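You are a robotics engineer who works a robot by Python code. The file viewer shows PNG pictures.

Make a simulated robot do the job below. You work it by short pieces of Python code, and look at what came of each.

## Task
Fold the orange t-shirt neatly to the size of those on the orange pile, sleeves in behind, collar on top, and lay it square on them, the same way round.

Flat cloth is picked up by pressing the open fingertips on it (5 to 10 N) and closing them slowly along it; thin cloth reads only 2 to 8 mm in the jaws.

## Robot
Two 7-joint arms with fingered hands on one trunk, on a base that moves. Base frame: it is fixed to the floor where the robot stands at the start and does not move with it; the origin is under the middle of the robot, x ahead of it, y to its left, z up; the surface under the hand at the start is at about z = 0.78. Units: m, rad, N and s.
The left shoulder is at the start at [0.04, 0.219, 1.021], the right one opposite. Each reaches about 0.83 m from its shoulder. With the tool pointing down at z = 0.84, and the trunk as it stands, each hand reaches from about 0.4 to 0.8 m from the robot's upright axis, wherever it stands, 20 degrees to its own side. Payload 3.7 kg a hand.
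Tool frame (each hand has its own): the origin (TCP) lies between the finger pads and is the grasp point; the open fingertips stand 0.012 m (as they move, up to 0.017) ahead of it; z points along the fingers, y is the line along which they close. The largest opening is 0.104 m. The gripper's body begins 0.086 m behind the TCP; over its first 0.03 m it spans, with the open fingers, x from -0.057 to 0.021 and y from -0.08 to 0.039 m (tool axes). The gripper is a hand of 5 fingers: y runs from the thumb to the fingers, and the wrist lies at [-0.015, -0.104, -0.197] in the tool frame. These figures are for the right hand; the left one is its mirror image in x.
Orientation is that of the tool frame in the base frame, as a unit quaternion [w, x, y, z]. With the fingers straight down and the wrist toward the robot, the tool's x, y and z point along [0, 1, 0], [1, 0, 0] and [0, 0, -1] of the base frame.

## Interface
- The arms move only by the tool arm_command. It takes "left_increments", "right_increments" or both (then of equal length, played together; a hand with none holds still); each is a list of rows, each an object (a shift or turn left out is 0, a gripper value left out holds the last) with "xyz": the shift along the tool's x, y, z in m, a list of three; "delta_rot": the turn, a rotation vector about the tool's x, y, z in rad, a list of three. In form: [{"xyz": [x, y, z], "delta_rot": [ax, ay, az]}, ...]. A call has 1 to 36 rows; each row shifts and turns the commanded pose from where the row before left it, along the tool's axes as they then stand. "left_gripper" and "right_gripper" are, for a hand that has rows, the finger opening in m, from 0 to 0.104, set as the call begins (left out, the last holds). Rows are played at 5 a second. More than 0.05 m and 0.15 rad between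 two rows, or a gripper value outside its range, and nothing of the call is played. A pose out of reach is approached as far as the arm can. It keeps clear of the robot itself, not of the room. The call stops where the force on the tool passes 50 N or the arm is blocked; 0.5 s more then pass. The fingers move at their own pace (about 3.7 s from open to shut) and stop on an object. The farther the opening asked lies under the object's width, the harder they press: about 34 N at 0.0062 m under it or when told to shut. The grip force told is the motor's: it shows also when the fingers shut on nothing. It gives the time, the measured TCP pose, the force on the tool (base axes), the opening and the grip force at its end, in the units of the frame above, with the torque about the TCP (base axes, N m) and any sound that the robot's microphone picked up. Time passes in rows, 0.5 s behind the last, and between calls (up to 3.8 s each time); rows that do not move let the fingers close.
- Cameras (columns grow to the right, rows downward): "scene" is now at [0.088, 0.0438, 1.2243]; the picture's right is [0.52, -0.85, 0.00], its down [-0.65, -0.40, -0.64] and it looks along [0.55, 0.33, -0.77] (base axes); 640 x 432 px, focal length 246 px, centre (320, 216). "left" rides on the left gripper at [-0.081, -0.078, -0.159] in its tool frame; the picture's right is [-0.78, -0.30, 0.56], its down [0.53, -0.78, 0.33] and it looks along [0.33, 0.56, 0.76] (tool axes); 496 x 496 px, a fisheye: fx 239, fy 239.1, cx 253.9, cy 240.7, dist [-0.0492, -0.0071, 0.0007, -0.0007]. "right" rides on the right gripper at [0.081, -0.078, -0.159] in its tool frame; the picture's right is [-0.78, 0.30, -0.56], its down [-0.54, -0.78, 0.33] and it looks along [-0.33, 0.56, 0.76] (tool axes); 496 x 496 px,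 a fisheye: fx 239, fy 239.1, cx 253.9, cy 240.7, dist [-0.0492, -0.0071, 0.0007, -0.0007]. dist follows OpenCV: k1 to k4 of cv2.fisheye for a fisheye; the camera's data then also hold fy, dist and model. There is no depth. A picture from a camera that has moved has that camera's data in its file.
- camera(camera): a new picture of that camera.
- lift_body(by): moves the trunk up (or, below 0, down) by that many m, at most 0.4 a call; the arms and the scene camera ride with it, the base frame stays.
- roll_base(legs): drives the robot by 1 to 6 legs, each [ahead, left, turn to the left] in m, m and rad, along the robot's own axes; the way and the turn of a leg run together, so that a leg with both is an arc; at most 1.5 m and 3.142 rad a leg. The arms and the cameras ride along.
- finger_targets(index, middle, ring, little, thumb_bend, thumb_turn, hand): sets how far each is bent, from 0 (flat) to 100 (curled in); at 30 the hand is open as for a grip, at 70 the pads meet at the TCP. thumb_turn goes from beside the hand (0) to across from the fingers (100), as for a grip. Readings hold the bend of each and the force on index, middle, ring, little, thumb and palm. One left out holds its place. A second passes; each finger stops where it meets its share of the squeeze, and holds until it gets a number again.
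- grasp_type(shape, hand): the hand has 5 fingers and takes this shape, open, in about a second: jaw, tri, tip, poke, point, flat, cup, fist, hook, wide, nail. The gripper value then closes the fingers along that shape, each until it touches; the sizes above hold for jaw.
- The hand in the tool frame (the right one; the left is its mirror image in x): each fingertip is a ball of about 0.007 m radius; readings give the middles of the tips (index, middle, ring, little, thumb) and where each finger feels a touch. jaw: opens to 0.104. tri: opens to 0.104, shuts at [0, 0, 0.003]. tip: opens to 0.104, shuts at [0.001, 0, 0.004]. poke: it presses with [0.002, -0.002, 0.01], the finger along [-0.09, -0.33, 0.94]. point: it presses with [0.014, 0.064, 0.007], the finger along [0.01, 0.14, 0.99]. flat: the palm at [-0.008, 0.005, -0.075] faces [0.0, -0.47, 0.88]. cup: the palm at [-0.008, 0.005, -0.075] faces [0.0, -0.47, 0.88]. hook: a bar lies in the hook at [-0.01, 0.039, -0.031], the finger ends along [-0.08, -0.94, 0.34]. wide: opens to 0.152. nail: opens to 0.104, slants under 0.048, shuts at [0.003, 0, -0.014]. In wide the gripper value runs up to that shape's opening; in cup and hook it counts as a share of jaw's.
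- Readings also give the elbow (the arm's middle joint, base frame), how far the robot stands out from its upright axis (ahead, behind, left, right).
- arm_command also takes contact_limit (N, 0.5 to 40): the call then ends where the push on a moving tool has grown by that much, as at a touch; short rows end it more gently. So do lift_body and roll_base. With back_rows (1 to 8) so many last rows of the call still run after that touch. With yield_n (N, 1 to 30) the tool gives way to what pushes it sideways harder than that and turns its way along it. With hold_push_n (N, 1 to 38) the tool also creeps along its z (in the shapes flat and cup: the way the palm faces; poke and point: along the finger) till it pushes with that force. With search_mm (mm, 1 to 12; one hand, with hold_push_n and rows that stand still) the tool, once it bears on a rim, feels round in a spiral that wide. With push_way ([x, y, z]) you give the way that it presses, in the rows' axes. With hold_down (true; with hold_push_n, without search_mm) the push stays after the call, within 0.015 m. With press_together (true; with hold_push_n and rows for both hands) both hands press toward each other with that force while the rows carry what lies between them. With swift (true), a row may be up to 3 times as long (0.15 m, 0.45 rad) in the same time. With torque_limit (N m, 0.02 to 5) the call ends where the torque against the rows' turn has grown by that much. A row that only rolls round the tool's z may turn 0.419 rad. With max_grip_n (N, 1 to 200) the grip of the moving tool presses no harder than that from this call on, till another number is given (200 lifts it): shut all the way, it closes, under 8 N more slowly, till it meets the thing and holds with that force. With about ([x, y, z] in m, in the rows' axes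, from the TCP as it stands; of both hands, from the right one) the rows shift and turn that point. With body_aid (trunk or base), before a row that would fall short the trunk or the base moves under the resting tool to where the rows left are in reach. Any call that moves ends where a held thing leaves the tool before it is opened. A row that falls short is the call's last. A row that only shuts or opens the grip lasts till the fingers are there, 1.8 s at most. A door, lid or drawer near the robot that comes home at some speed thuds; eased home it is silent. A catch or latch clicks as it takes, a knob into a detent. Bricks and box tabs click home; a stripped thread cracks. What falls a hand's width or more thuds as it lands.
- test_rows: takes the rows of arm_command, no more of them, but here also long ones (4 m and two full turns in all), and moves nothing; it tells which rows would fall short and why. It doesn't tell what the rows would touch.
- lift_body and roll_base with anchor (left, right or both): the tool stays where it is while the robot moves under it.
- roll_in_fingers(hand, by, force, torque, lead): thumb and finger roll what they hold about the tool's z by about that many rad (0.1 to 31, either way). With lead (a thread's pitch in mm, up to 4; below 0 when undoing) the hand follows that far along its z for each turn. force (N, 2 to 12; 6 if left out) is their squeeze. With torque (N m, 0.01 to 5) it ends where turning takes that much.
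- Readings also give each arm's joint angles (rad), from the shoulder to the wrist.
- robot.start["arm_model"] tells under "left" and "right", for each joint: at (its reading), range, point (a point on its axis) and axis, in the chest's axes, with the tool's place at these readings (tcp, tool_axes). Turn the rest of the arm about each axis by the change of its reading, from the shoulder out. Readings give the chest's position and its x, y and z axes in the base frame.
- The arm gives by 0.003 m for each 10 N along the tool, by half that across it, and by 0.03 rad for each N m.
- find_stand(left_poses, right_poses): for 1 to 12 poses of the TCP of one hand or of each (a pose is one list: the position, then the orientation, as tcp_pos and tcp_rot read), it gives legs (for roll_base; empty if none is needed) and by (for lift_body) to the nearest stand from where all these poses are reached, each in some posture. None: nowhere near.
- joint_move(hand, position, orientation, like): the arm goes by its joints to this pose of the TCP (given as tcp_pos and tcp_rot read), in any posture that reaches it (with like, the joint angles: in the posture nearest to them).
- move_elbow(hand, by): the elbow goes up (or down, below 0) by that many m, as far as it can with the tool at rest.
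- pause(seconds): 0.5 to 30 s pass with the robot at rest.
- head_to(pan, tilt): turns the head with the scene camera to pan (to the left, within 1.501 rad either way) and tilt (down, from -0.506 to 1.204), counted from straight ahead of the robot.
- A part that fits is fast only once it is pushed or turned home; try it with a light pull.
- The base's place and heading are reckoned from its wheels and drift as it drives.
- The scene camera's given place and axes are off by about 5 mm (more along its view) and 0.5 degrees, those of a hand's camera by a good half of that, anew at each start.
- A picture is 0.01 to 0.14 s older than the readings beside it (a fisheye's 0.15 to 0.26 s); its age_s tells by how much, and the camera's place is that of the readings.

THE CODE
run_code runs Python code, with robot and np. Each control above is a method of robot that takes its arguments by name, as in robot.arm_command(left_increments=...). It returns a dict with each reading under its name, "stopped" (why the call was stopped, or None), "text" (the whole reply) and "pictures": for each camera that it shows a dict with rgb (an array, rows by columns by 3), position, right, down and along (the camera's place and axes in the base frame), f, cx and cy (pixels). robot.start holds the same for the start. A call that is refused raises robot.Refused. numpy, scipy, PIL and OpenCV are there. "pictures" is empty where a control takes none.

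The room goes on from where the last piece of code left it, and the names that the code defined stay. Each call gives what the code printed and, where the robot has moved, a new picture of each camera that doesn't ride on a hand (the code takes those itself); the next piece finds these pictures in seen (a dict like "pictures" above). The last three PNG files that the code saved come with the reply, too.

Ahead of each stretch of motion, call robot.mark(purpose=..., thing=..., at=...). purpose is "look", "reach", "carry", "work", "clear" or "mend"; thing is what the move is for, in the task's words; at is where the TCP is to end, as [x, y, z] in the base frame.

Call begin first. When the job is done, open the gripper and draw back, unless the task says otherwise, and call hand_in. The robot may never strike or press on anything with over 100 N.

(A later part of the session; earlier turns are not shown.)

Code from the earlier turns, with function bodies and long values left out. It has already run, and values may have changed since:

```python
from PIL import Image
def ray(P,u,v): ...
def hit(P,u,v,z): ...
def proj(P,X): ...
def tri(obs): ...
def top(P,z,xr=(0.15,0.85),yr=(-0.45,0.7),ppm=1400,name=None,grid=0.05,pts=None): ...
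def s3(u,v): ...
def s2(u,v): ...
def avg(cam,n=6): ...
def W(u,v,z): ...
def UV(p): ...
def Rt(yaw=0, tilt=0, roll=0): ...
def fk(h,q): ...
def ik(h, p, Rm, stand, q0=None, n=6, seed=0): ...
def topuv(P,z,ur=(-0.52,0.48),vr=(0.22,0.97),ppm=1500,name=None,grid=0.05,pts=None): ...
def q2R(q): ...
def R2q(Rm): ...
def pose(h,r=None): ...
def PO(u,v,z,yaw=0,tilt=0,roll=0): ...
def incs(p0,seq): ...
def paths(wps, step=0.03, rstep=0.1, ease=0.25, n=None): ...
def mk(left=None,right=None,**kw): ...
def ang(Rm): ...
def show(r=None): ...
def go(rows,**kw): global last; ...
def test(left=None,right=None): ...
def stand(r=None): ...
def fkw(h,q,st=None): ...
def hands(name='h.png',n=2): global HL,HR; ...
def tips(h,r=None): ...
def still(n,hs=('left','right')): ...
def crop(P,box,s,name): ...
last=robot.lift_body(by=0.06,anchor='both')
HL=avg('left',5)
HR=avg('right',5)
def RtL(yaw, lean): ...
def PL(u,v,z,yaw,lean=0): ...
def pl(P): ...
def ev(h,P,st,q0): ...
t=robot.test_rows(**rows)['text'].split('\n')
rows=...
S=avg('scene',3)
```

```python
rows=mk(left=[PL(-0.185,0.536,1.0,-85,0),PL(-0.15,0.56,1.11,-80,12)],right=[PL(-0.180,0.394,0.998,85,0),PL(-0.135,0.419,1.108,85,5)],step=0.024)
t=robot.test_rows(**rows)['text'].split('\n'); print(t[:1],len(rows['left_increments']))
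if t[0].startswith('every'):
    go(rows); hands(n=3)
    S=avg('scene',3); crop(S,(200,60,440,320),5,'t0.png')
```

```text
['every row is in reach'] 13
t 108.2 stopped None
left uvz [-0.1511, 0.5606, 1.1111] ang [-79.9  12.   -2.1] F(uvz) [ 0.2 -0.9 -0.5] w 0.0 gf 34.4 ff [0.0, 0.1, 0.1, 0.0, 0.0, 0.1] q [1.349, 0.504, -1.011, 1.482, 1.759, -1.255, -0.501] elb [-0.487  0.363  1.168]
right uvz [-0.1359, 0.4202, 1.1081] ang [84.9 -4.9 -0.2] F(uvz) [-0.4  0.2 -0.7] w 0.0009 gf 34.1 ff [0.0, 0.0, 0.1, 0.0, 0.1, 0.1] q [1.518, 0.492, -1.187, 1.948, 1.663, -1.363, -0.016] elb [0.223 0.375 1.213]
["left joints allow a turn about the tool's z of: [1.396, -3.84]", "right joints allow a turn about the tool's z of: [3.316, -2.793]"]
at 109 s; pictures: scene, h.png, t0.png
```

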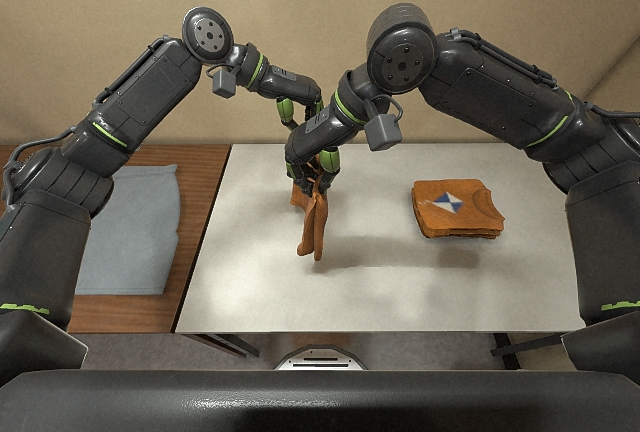

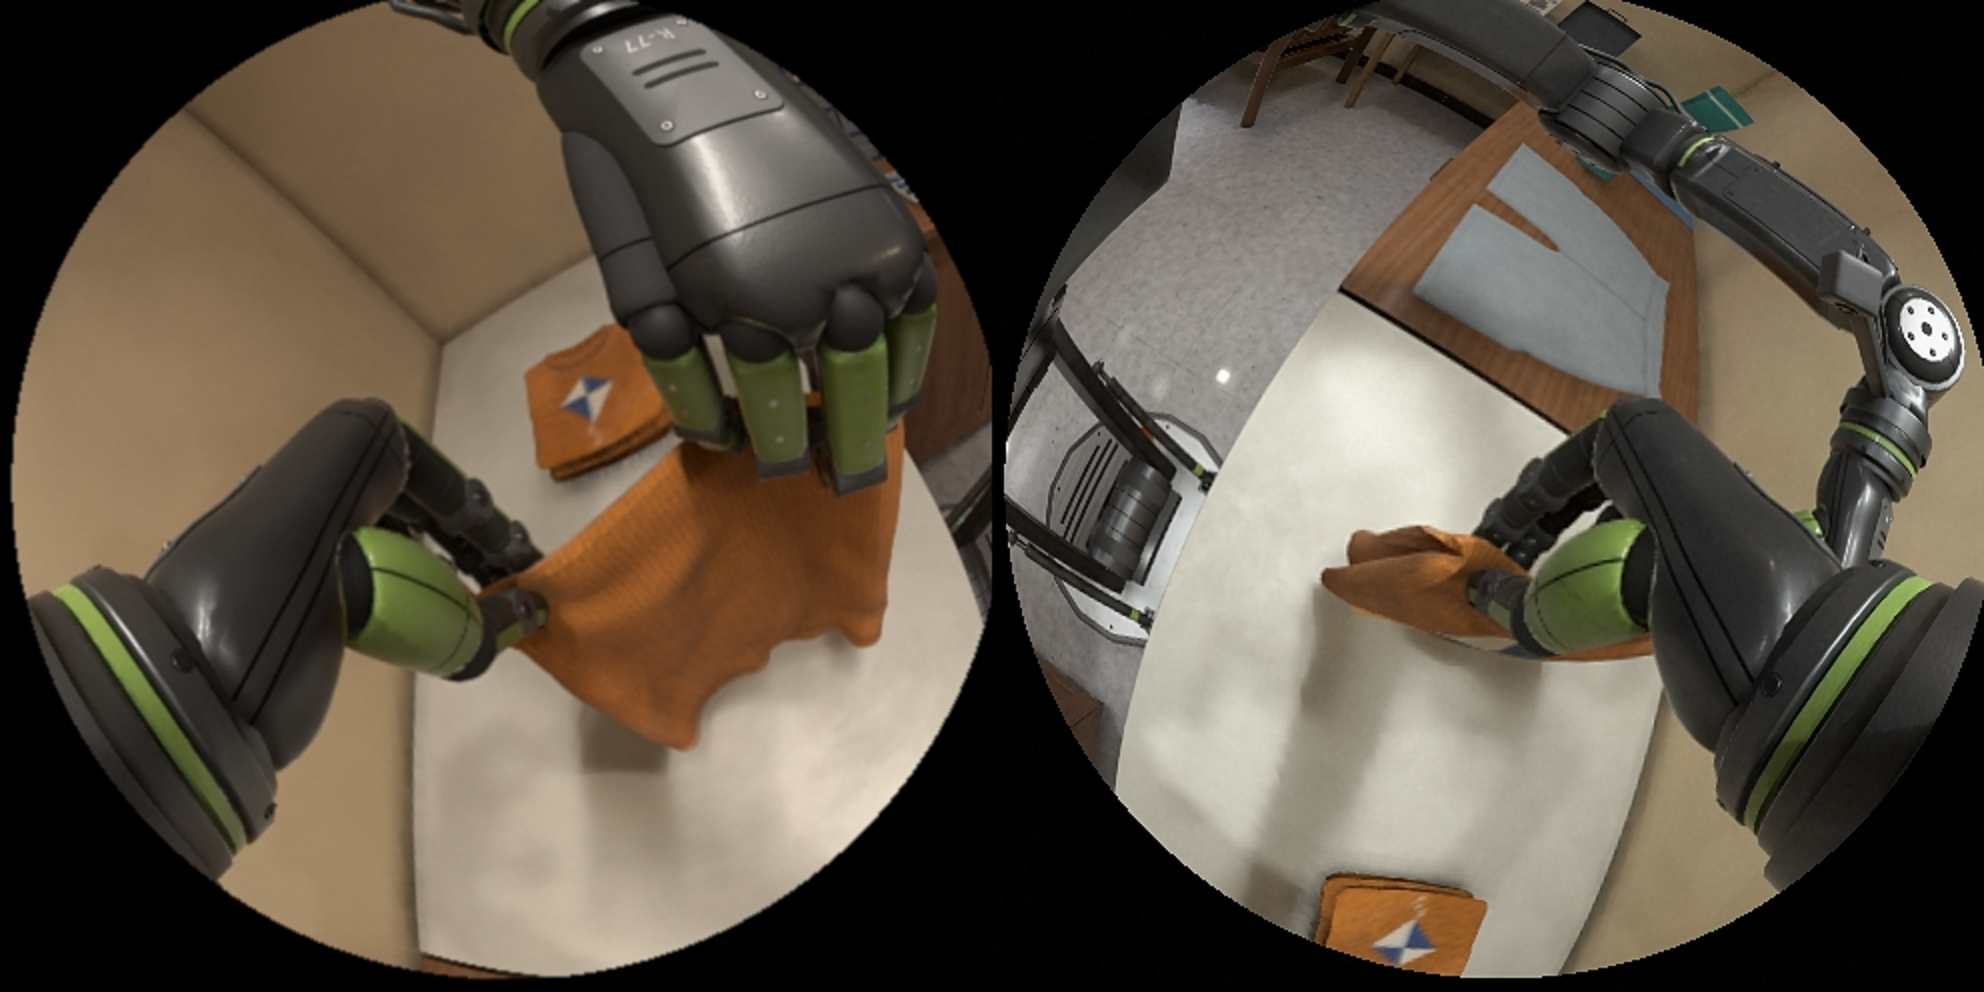

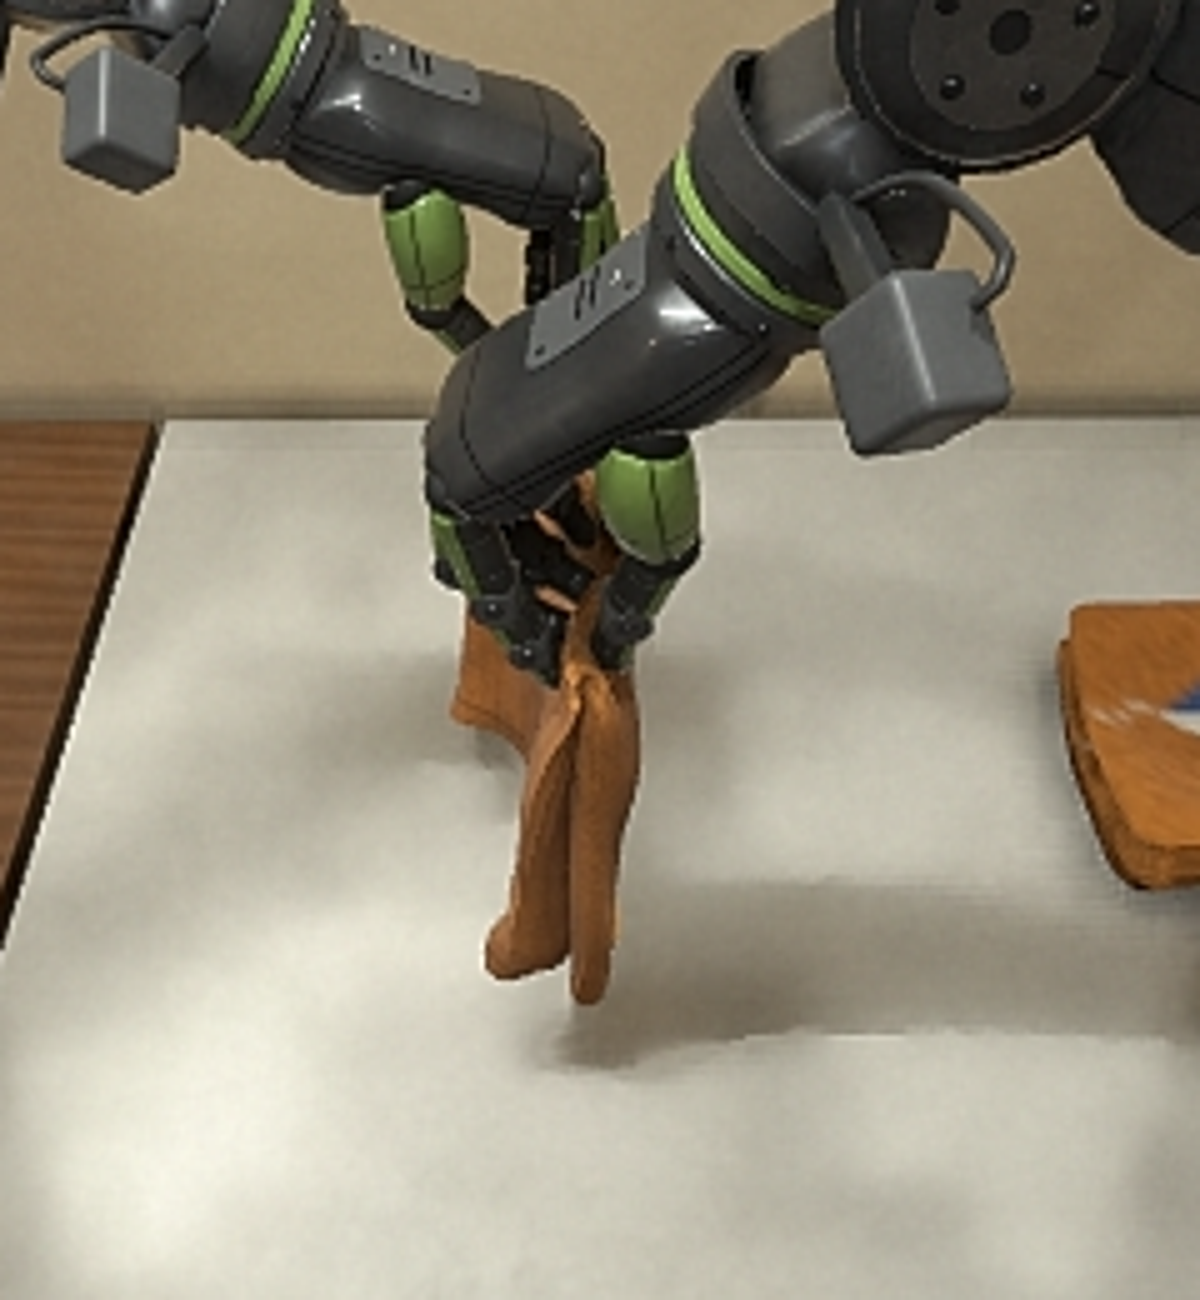

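```python
Sb=S
last=robot.roll_base(legs=[[0.100,-0.1535,-0.443]]); show(); print(stand())
hands(n=3)
S=avg('scene',4); topuv(S,0.78,ur=(-0.5,0.85),ppm=1100,name='t0.png'); topuv(S,0.835,ur=(0.08,0.5),vr=(0.42,0.78),ppm=2500,name='t1.png')
```

```text
t 111.5 stopped None
left uvz [0.244, 0.5854, 1.11] ang [-105.1   11.9   -2.1] F(uvz) [ 0.  -0.9 -0.6] w 0.0 gf 34.0 ff [0.0, 0.1, 0.0, 0.0, 0.0, 0.1] q [1.347, 0.504, -1.011, 1.484, 1.758, -1.253, -0.499] elb [-0.145  0.55   1.168]
right uvz [0.1981, 0.4517, 1.1081] ang [59.8 -5.  -0.1] F(uvz) [-0.1  0.4 -0.4] w 0.0009 gf 34.1 ff [0.0, 0.0, 0.1, 0.1, 0.0, 0.1] q [1.517, 0.492, -1.185, 1.95, 1.665, -1.365, -0.014] elb [0.503 0.258 1.213]
(np.float64(0.04720452940821804), np.float64(0.11209778054604239), np.float64(-24.778029288008938), np.float64(1.2202))
at 114 s; pictures: scene, h.png, t0.png, t1.png
```

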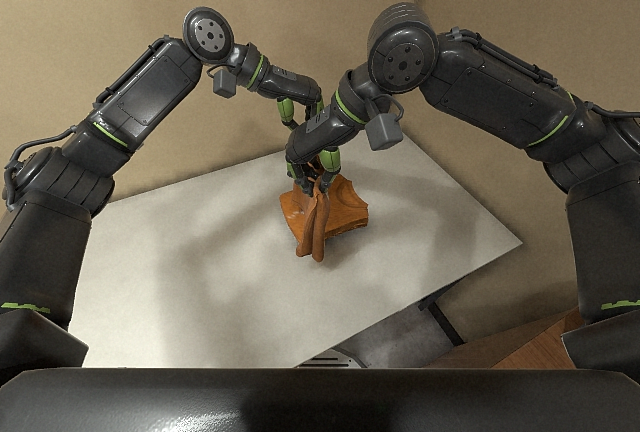

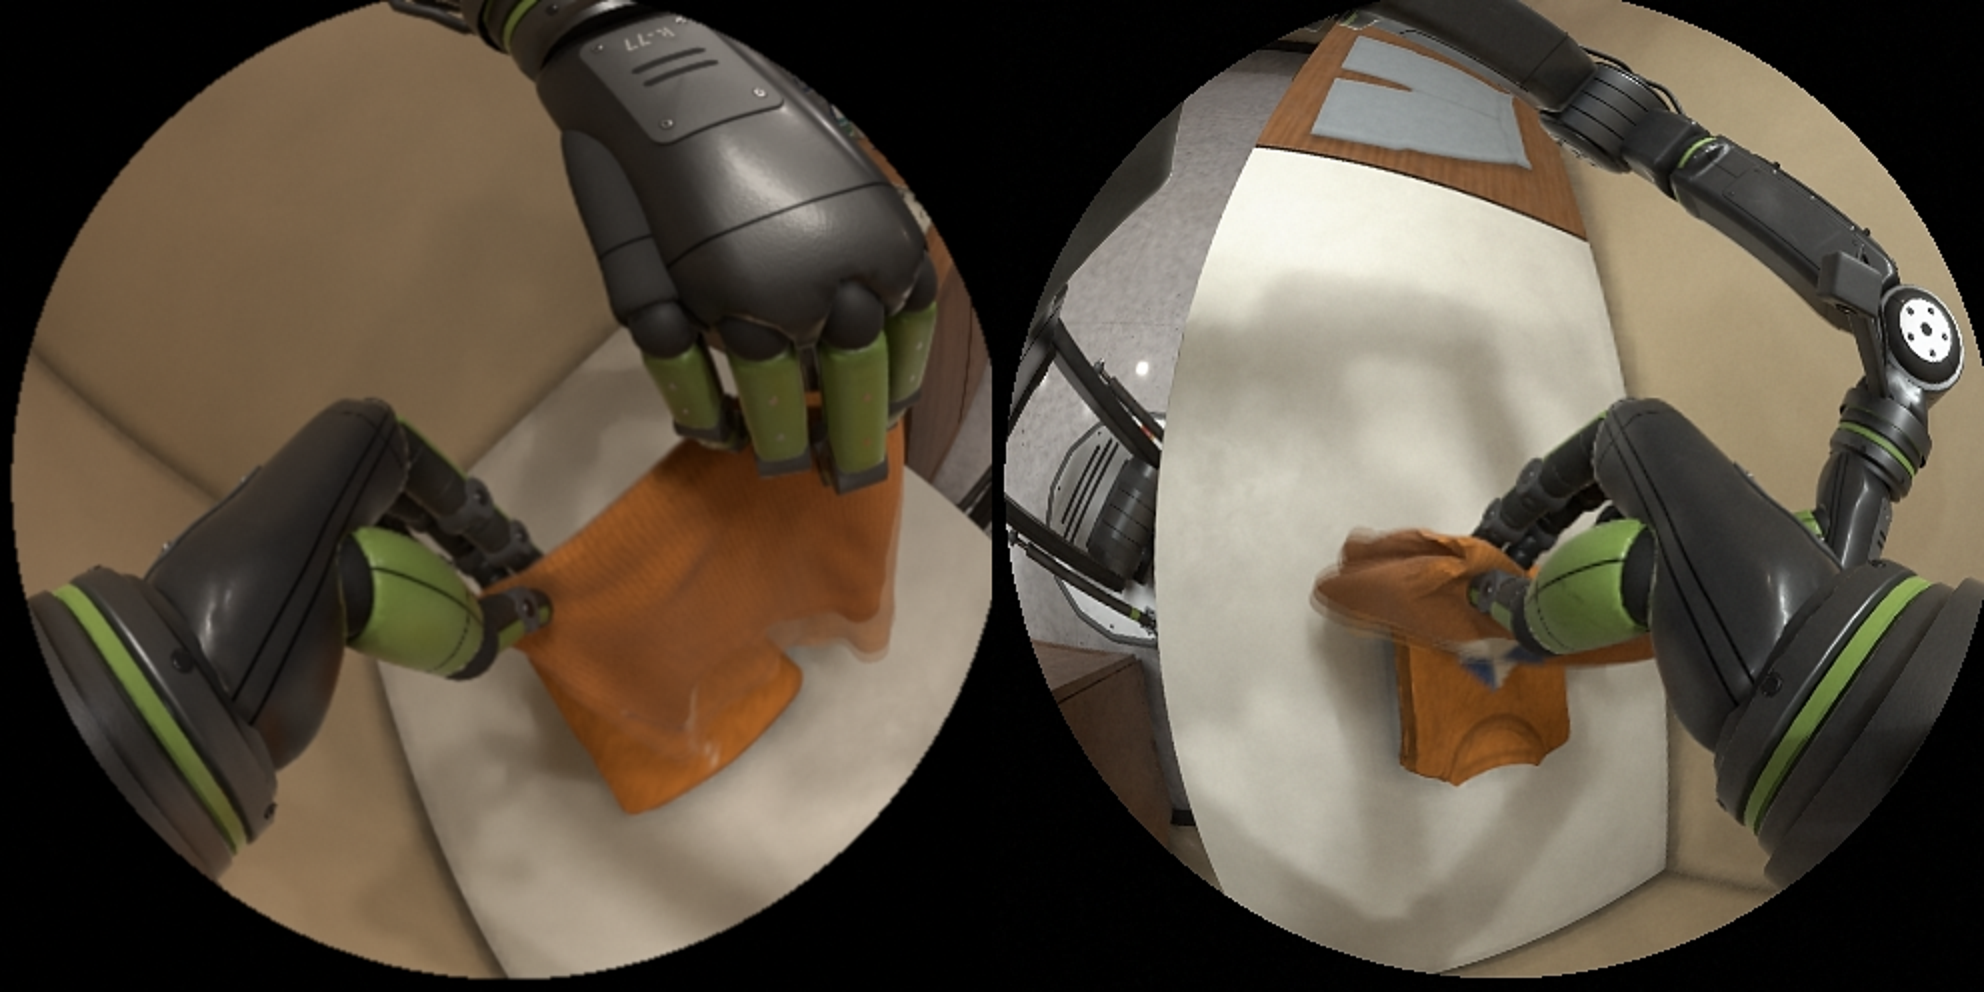

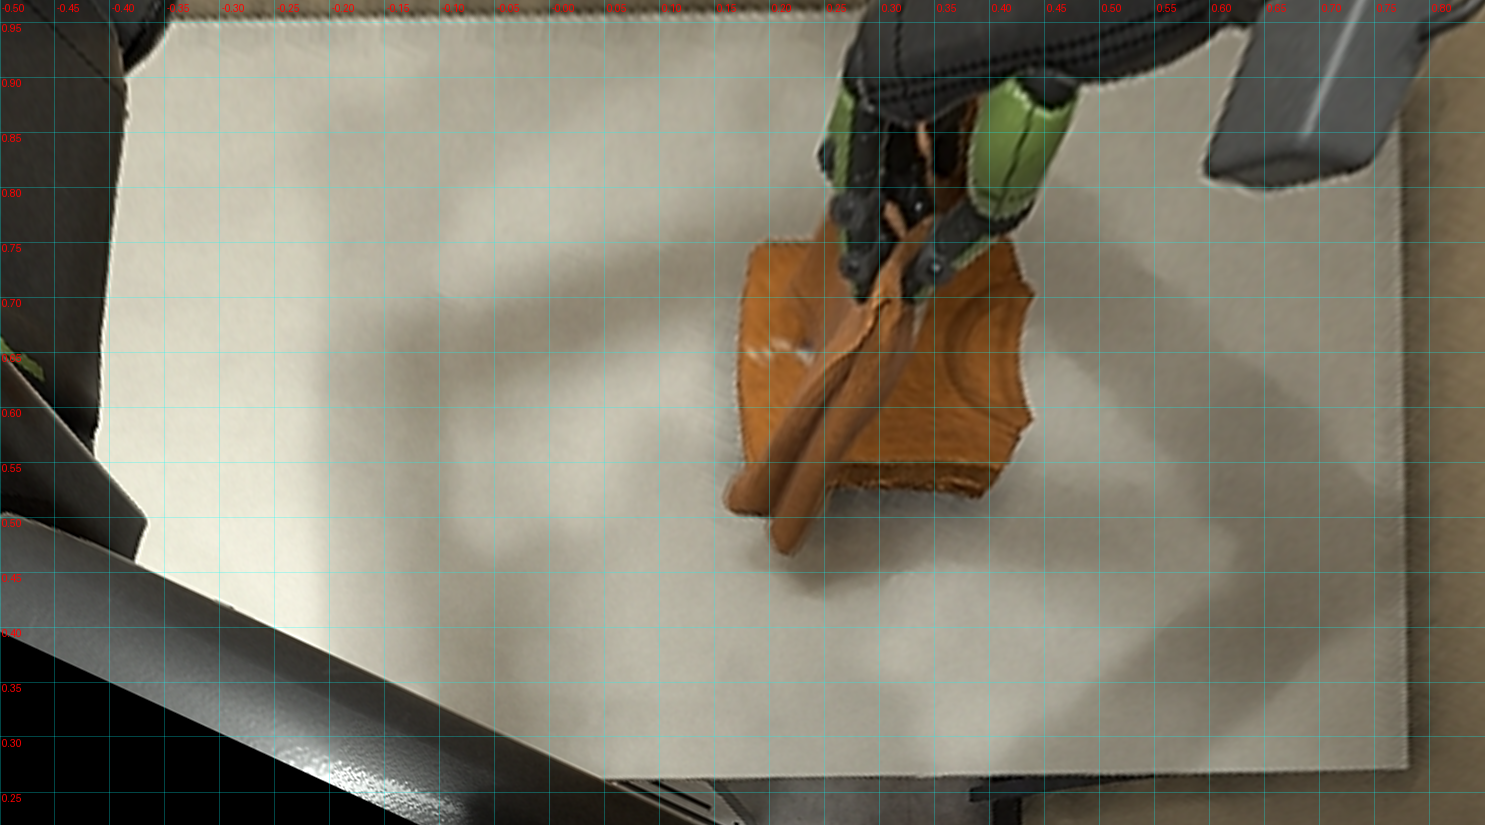

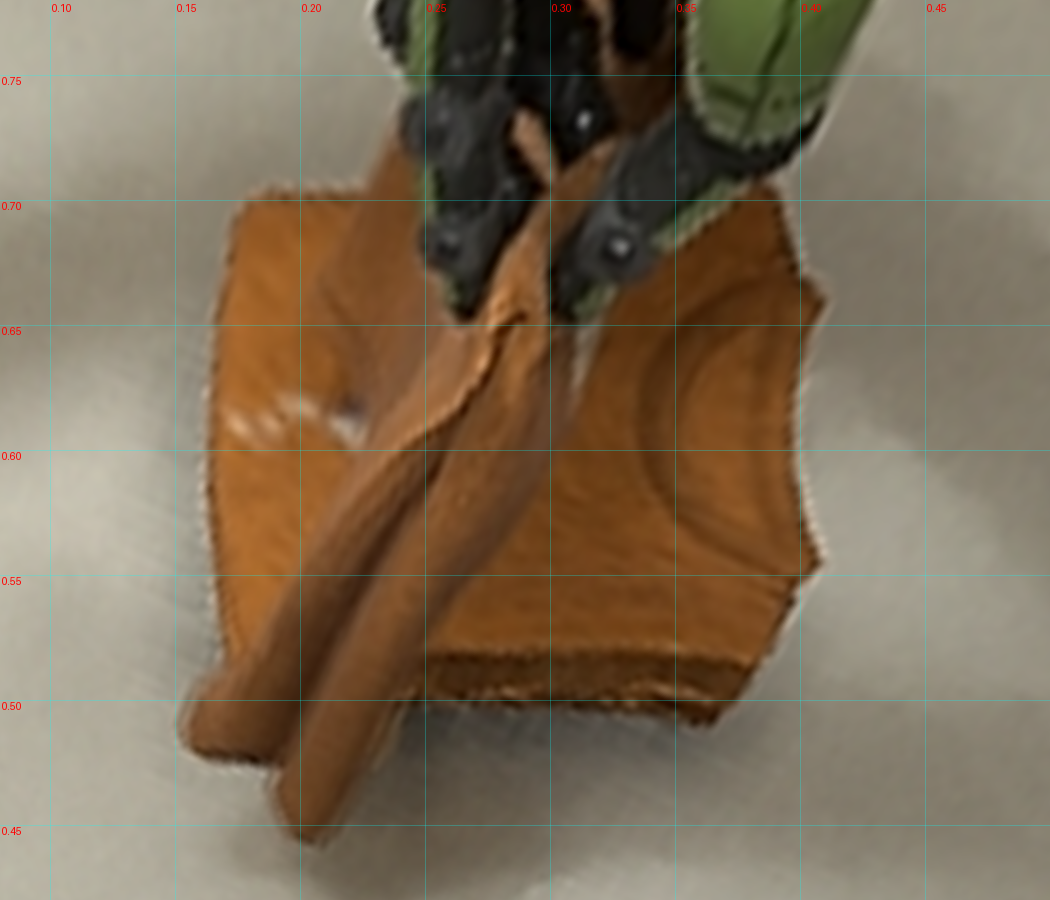

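```python
hands(n=4); S=avg('scene',4)
crop(HL,(230,190,480,420),5,'t0.png'); crop(S,(270,150,380,280),9,'t1.png')
lay=[(0.36,1.10),(0.455,1.09),(0.455,1.035),(0.39,1.015),(0.31,0.945),(0.24,0.872),(0.178,0.862),(0.13,0.862),(0.12,0.92)]
LL=[22,28,30,30,30,30,30,20,12]; LR=[6,8,10,12,15,20,22,15,8]
t=robot.test_rows(left_increments=incs(pose('left'),[PL(u+0.005,0.684,z,-80,l) for (u,z),l in zip(lay,LL)]),right_increments=incs(pose('right'),[PL(u,0.542,z,80,l) for (u,z),l in zip(lay,LR)]))
print([l[:400] for l in t['text'].split('\n') if 'fingertips' not in l])
```

```text
['every row is in reach']
at 115 s; pictures: scene, h.png, t0.png, t1.png
```

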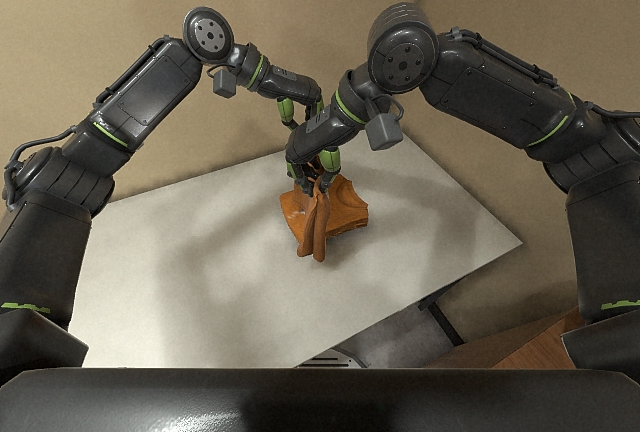

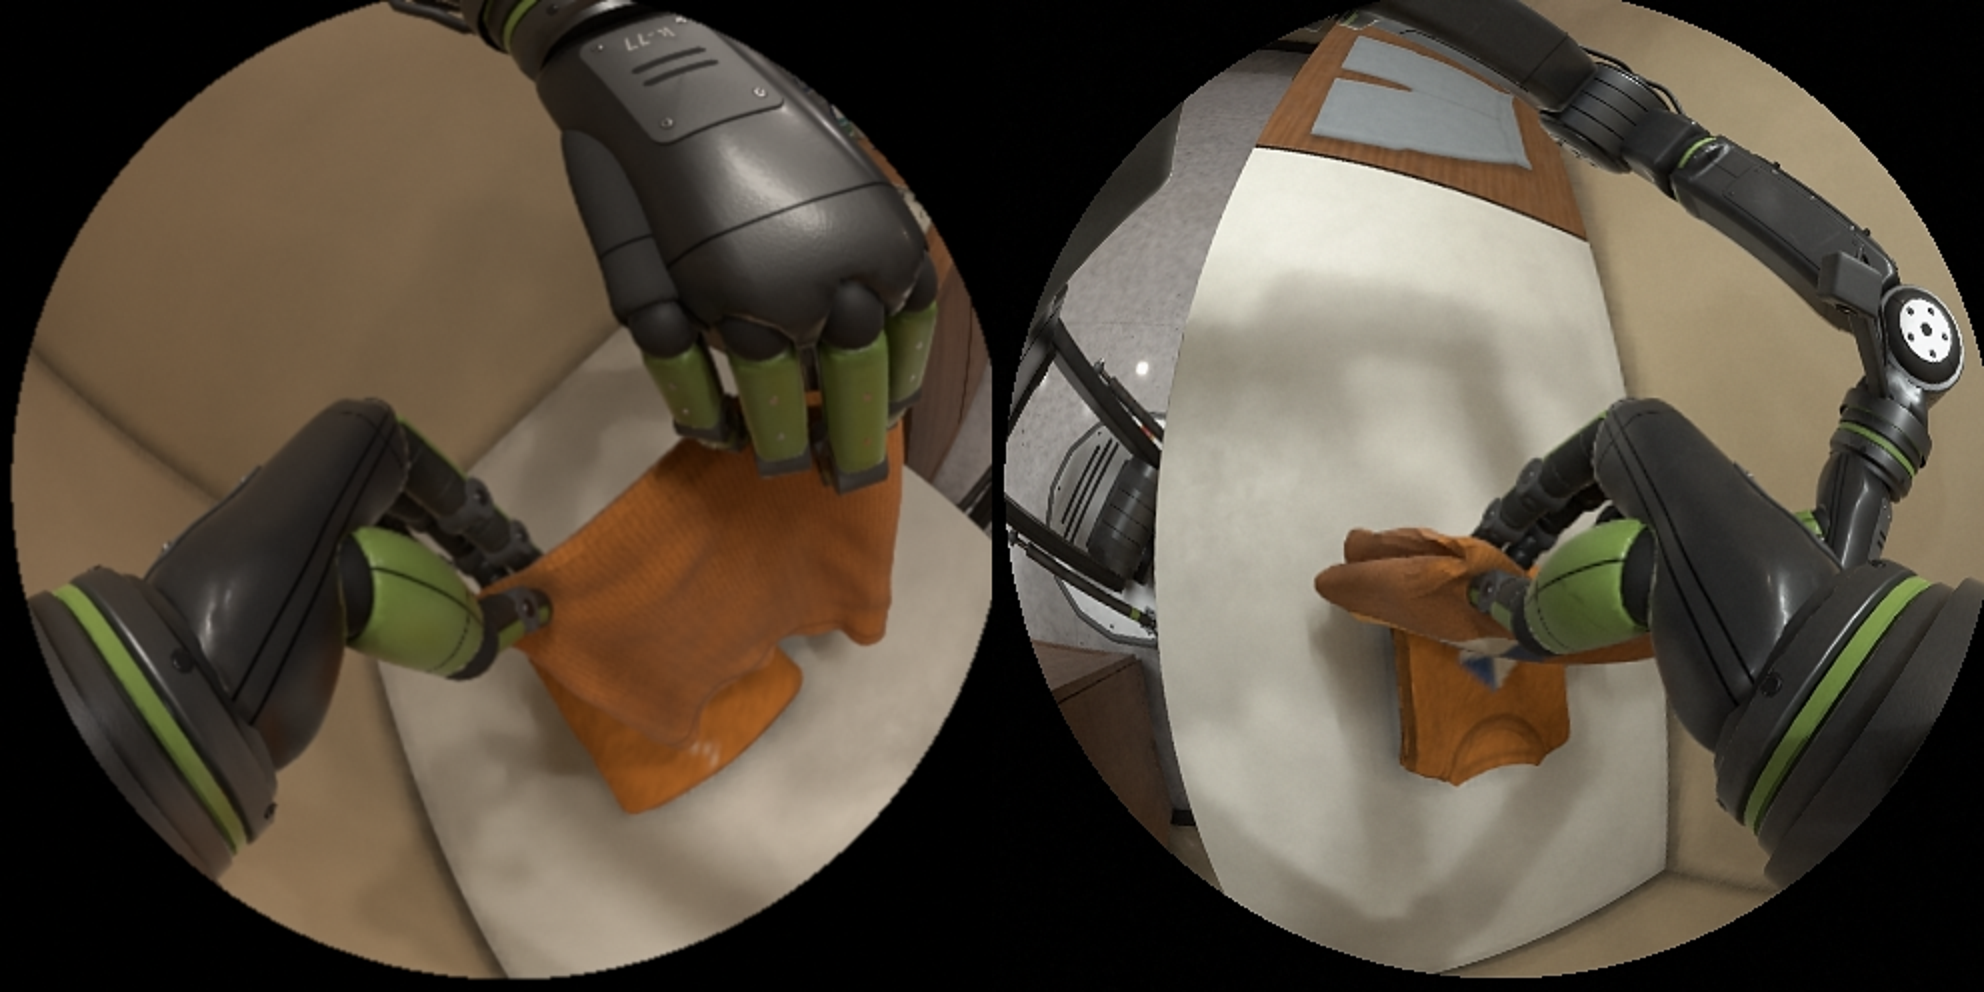

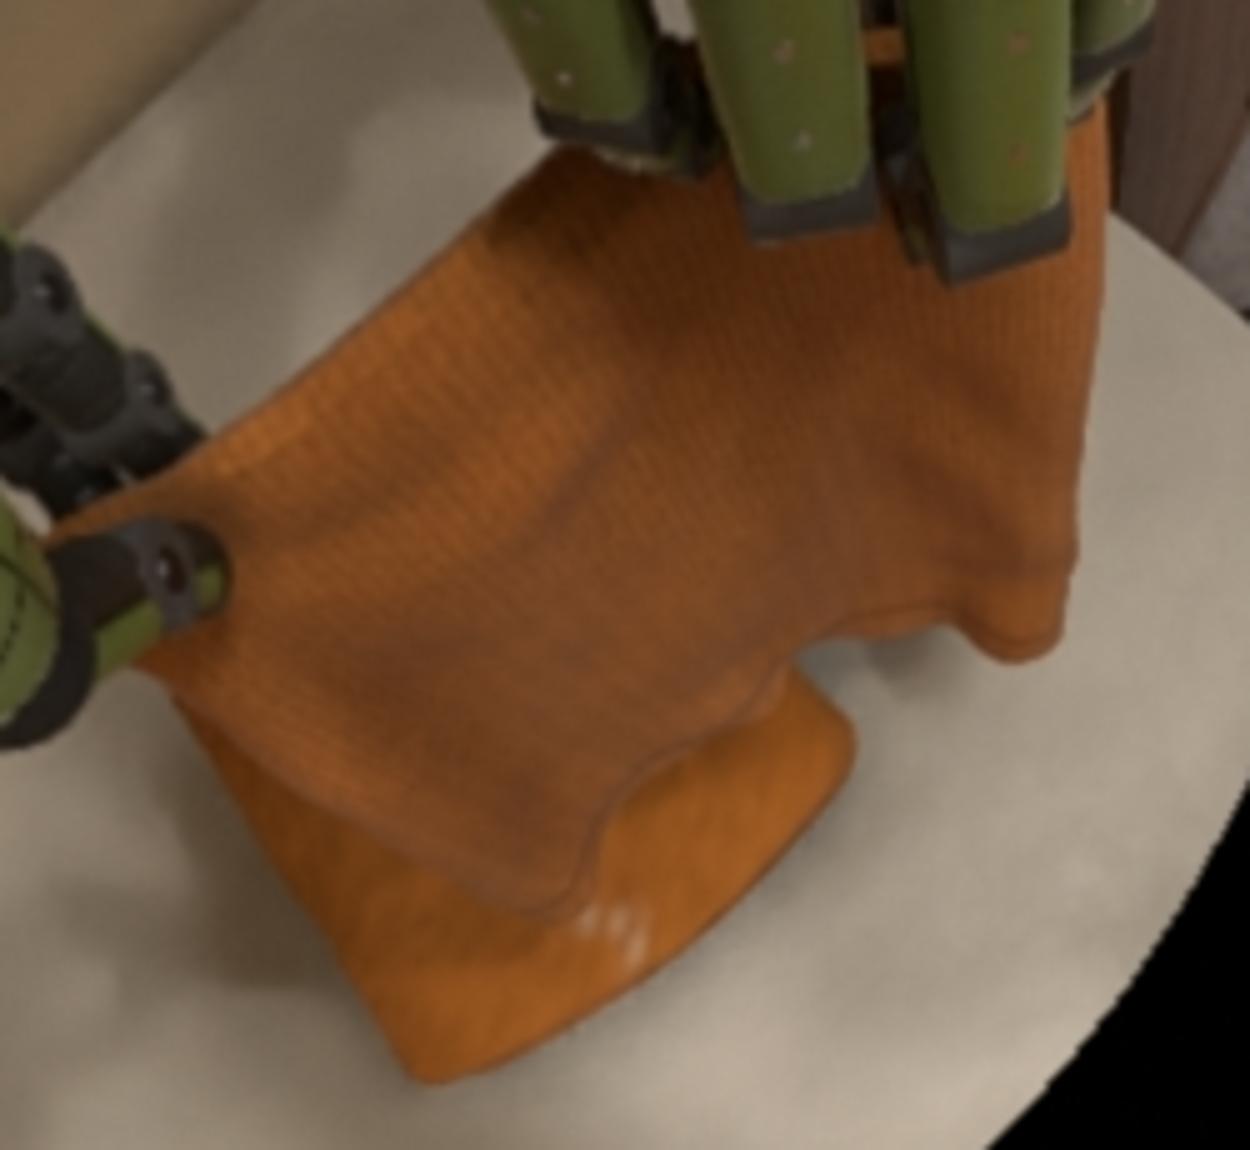

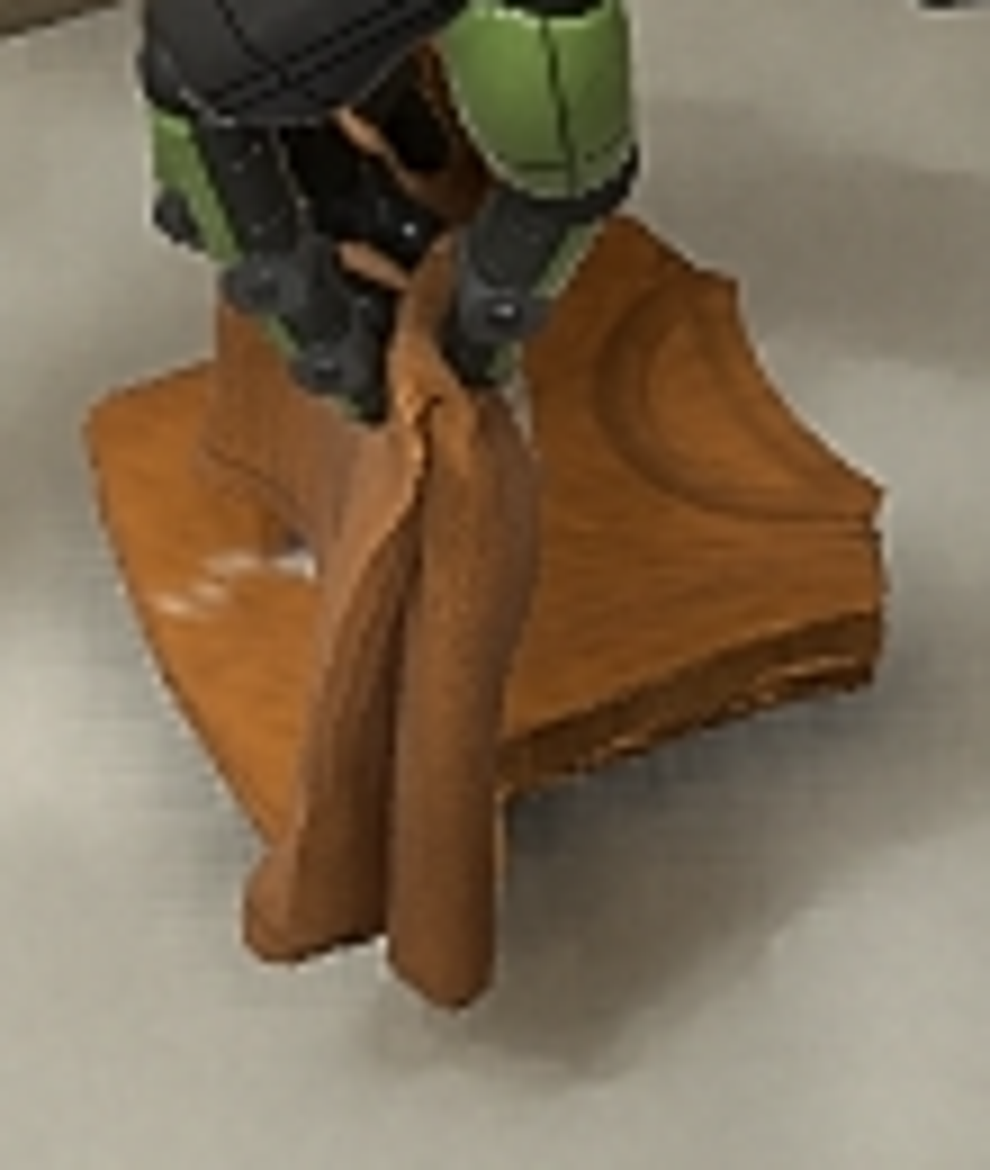

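```python
def two(pts,dl=(0.007,0.0,0.003),v0=0.542,sep=0.142,yl=-80,yr=80):
    return dict(left=[PL(u+dl[0],v0+sep+dl[1],z+dl[2],yl,ll) for u,z,ll,lr in pts],right=[PL(u,v0,z,yr,lr) for u,z,ll,lr in pts])
rows=mk(**two([(0.40,1.102,24,7),(0.445,1.085,28,9),(0.448,1.058,30,10)]),step=0.022,ease=0.35)
t=robot.test_rows(**rows)['text'].split('\n'); print(t[:1],len(rows['left_increments']))
o=paths({h:[pose(h)]+w for h,w in two([(0.40,1.102,24,7),(0.445,1.085,28,9),(0.448,1.058,30,10)]).items()},step=0.022,ease=0.35)
print(np.round([np.linalg.norm(a[0]-b[0]) for a,b in zip(o['left'],o['right'])],3))
if t[0].startswith('every'):
    go(rows); hands(n=1)
    S=avg('scene',1); crop(S,(260,110,460,290),7,'t0.png')
```

```text
['every row is in reach'] 21
[0.141 0.141 0.141 0.141 0.14  0.14  0.14  0.141 0.141 0.141 0.141 0.142 0.142 0.142 0.142 0.142 0.142 0.142 0.142 0.142 0.142]
t 120.5 stopped None
left uvz [0.4537, 0.684, 1.0612] ang [-78.5  29.6  -5.7] F(uvz) [ 0.1 -0.9 -0.4] w 0.0 gf 33.8 ff [0.1, 0.0, 0.0, 0.0, 0.0, 0.0] q [1.388, -0.035, -1.178, 0.604, 1.855, -0.634, -0.702] elb [0.021 0.508 1.171]
right uvz [0.4473, 0.5419, 1.0588] ang [ 79.8 -10.1  -1.8] F(uvz) [-0.3  0.3 -0.8] w 0.0007 gf 33.6 ff [0.1, 0.0, 0.0, 0.1, 0.0, 0.0] q [1.473, 0.524, -1.155, 1.065, 1.763, -1.686, -1.265] elb [0.509 0.251 1.201]
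["left joints allow a turn about the tool's z of: [0.0, 0.0]", "right joints allow a turn about the tool's z of: [4.363, -0.698]"]
at 121 s; pictures: scene, h.png, t0.png
```

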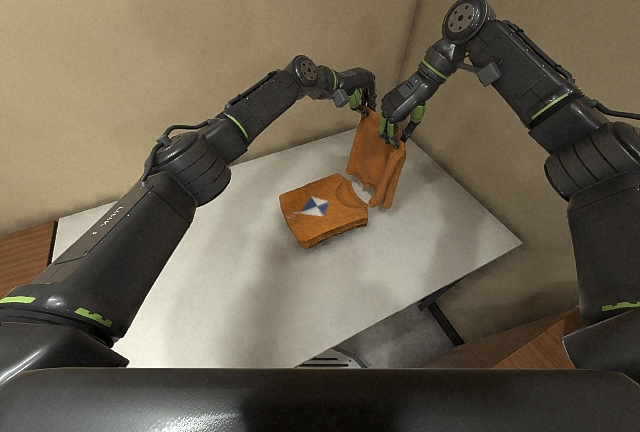

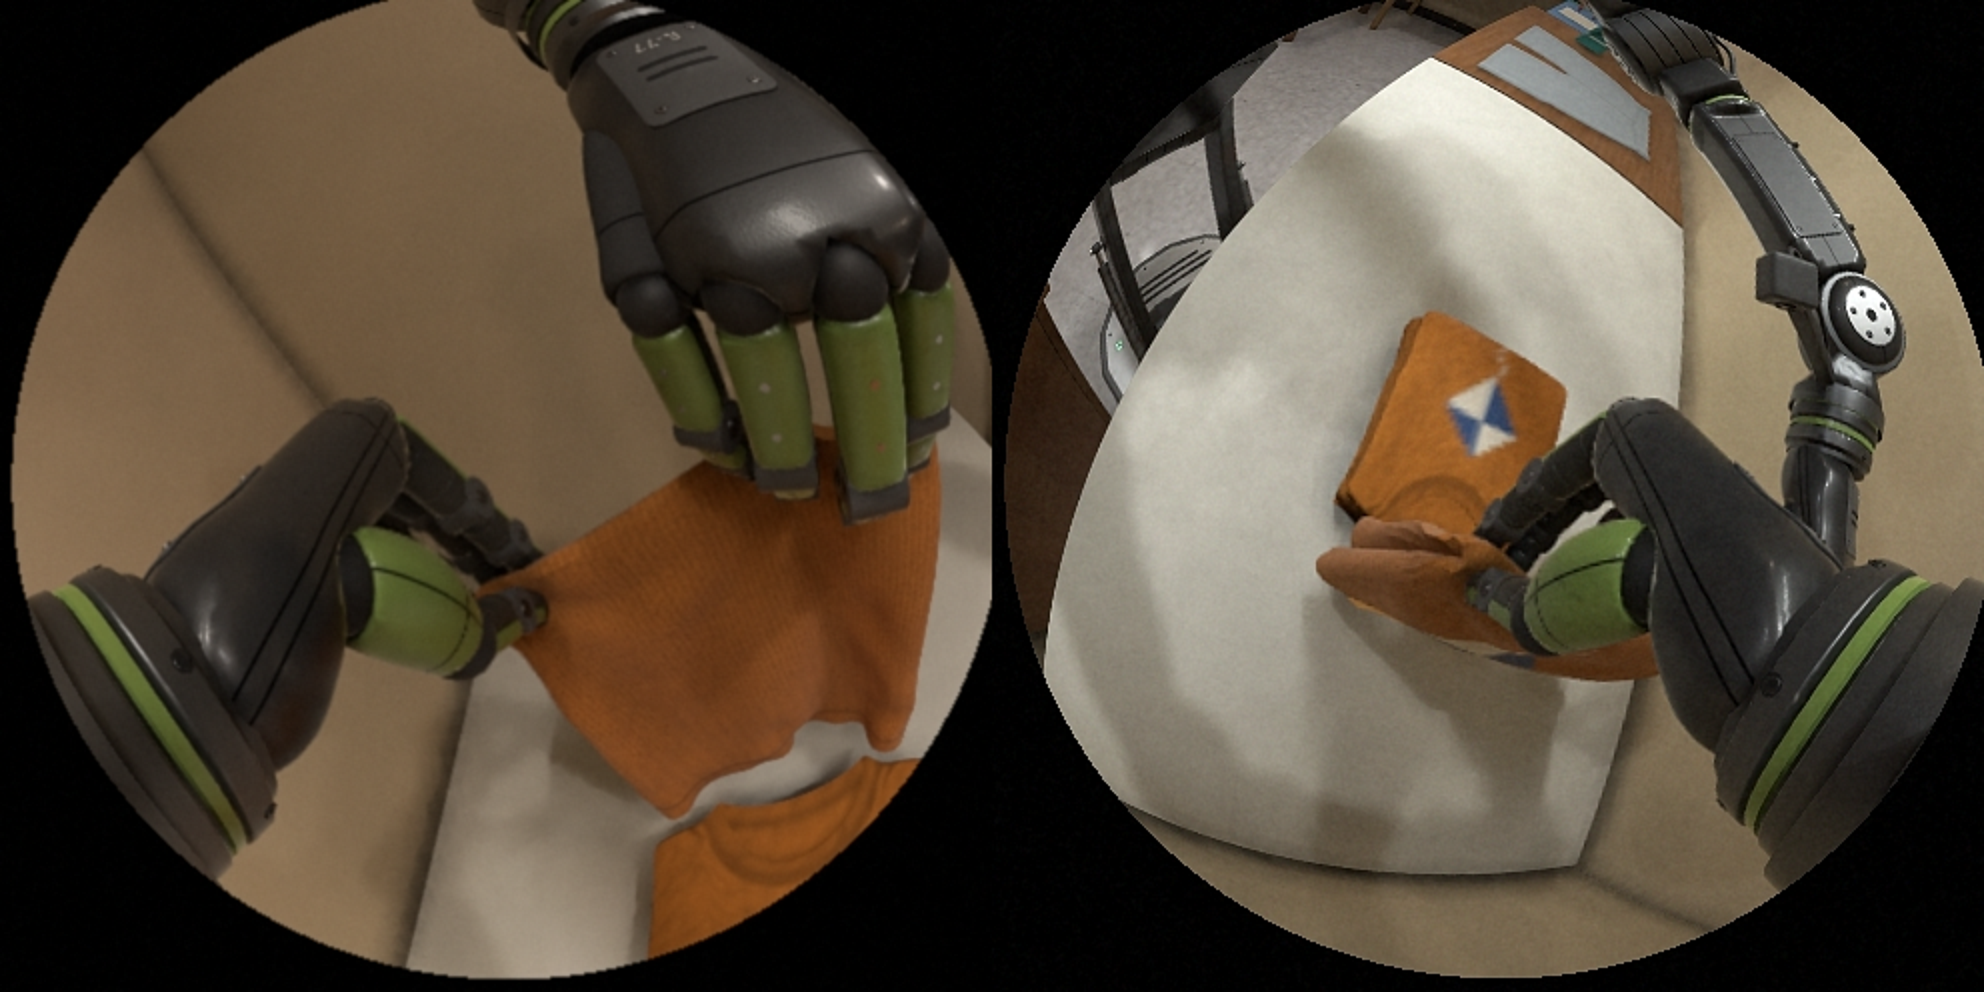

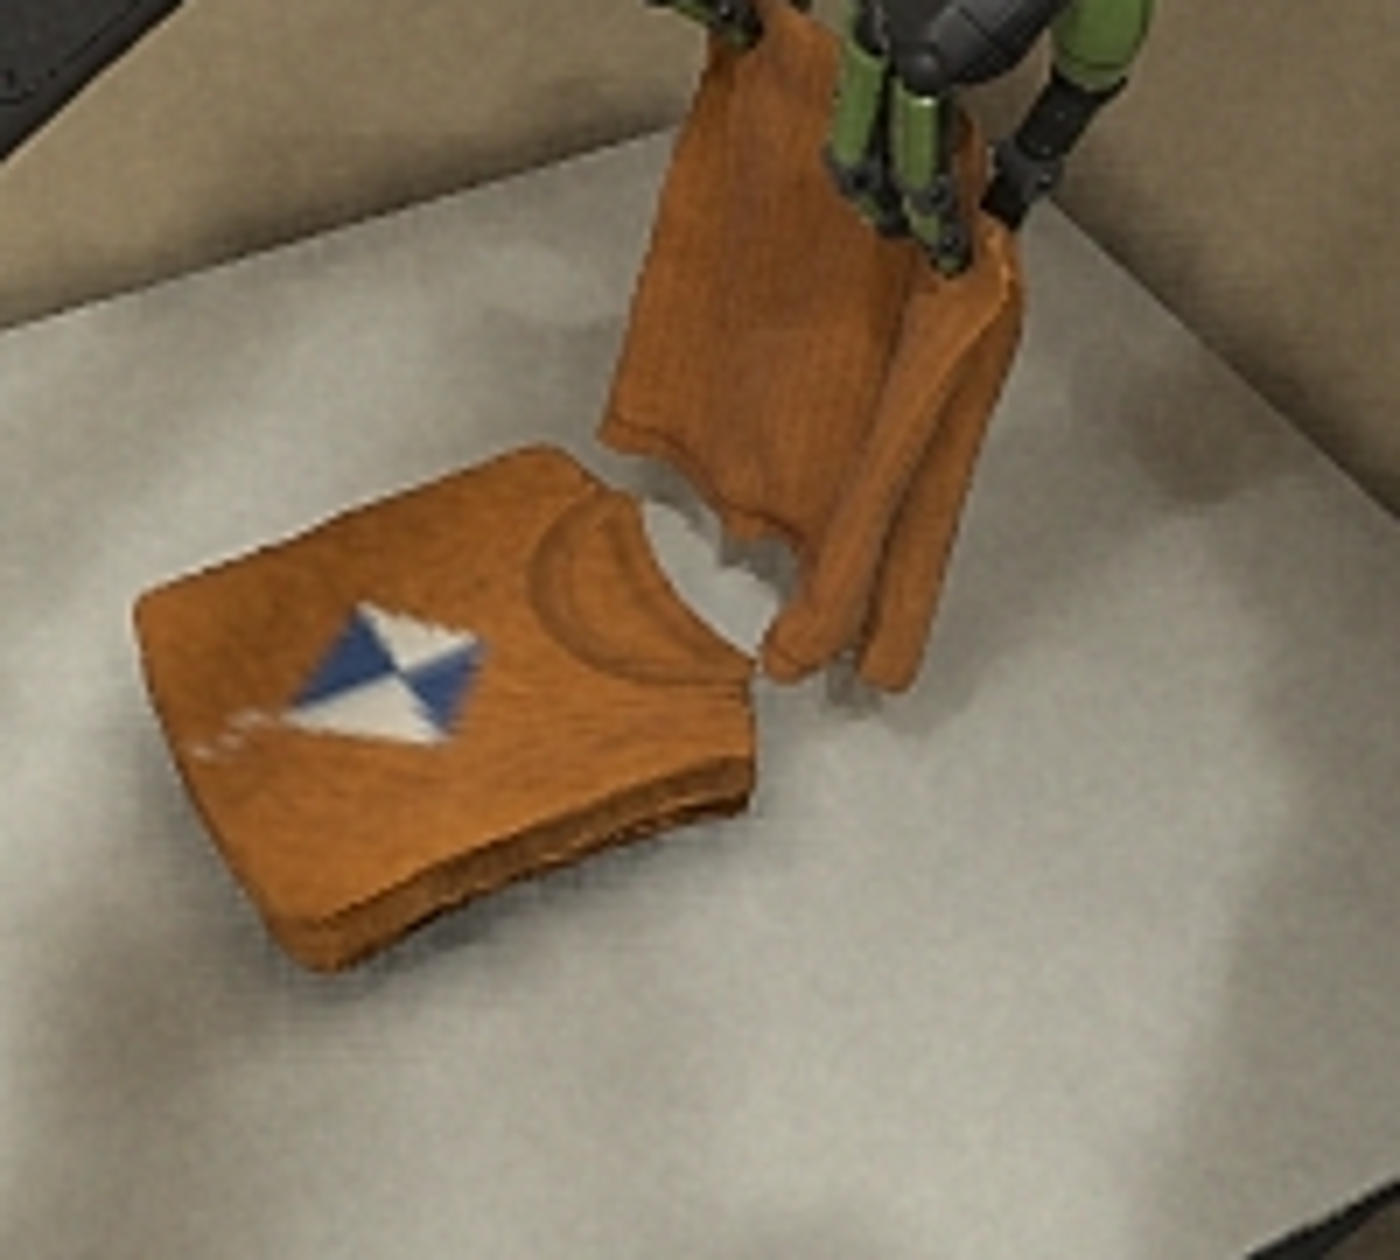

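```python
def sc(x,y): return (260+(x+.5)/7-.5,110+(y+.5)/7-.5)
for nm,obs in {'hem far':[(S,*sc(600,440)),(HL,*s2(672,818))],'hem near':[(S,*sc(778,680)),(HL,*s2(886,750))],'shoulder near':[(S,*sc(900,690)),(HR,*s2(1317-992,566))],
 'pile tip far':[(S,*sc(636,498)),(HL,*s2(718,803))],'pile tip near':[(S,*sc(755,663)),(HL,*s2(865,757))],'pile kite':[(S,*sc(398,672)),(HR,*s2(1482-992,421))],'pile far sh':[(S,*sc(560,447)),(HL,*s2(656,845))],'pile fold near':[(S,*sc(290,925)),(HR,*s2(1432-992,312))],'pile fold far':[(S,*sc(135,603)),(HR,*s2(1565-992,388))],'pile near sh':[(S,*sc(753,758)),(HR,*s2(1347-992,487))]}.items():
    X,e=tri(obs); print(nm,UV(X),e)
topuv(S,0.833,ur=(0.08,0.56),vr=(0.42,0.78),ppm=2500,name='t1.png',grid=0.02)
topuv(HR,0.833,ur=(0.08,0.56),vr=(0.42,0.78),ppm=2500,name='t2.png',grid=0.02)
```

```text
hem far [0.398 0.688 0.851] [0.004 0.004]
hem near [0.4   0.537 0.846] [0.006 0.006]
shoulder near [0.455 0.51  0.839] [0.003 0.003]
pile tip far [0.405 0.66  0.836] [0.003 0.003]
pile tip near [0.402 0.552 0.838] [0.004 0.004]
pile kite [0.267 0.613 0.835] [0.001 0.001]
pile far sh [0.382 0.7   0.845] [0.006 0.006]
pile fold near [0.179 0.521 0.831] [0. 0.]
pile fold far [0.177 0.697 0.835] [0. 0.]
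pile near sh [0.383 0.512 0.833] [0.001 0.001]
at 121 s; pictures: t1.png, t2.png
```

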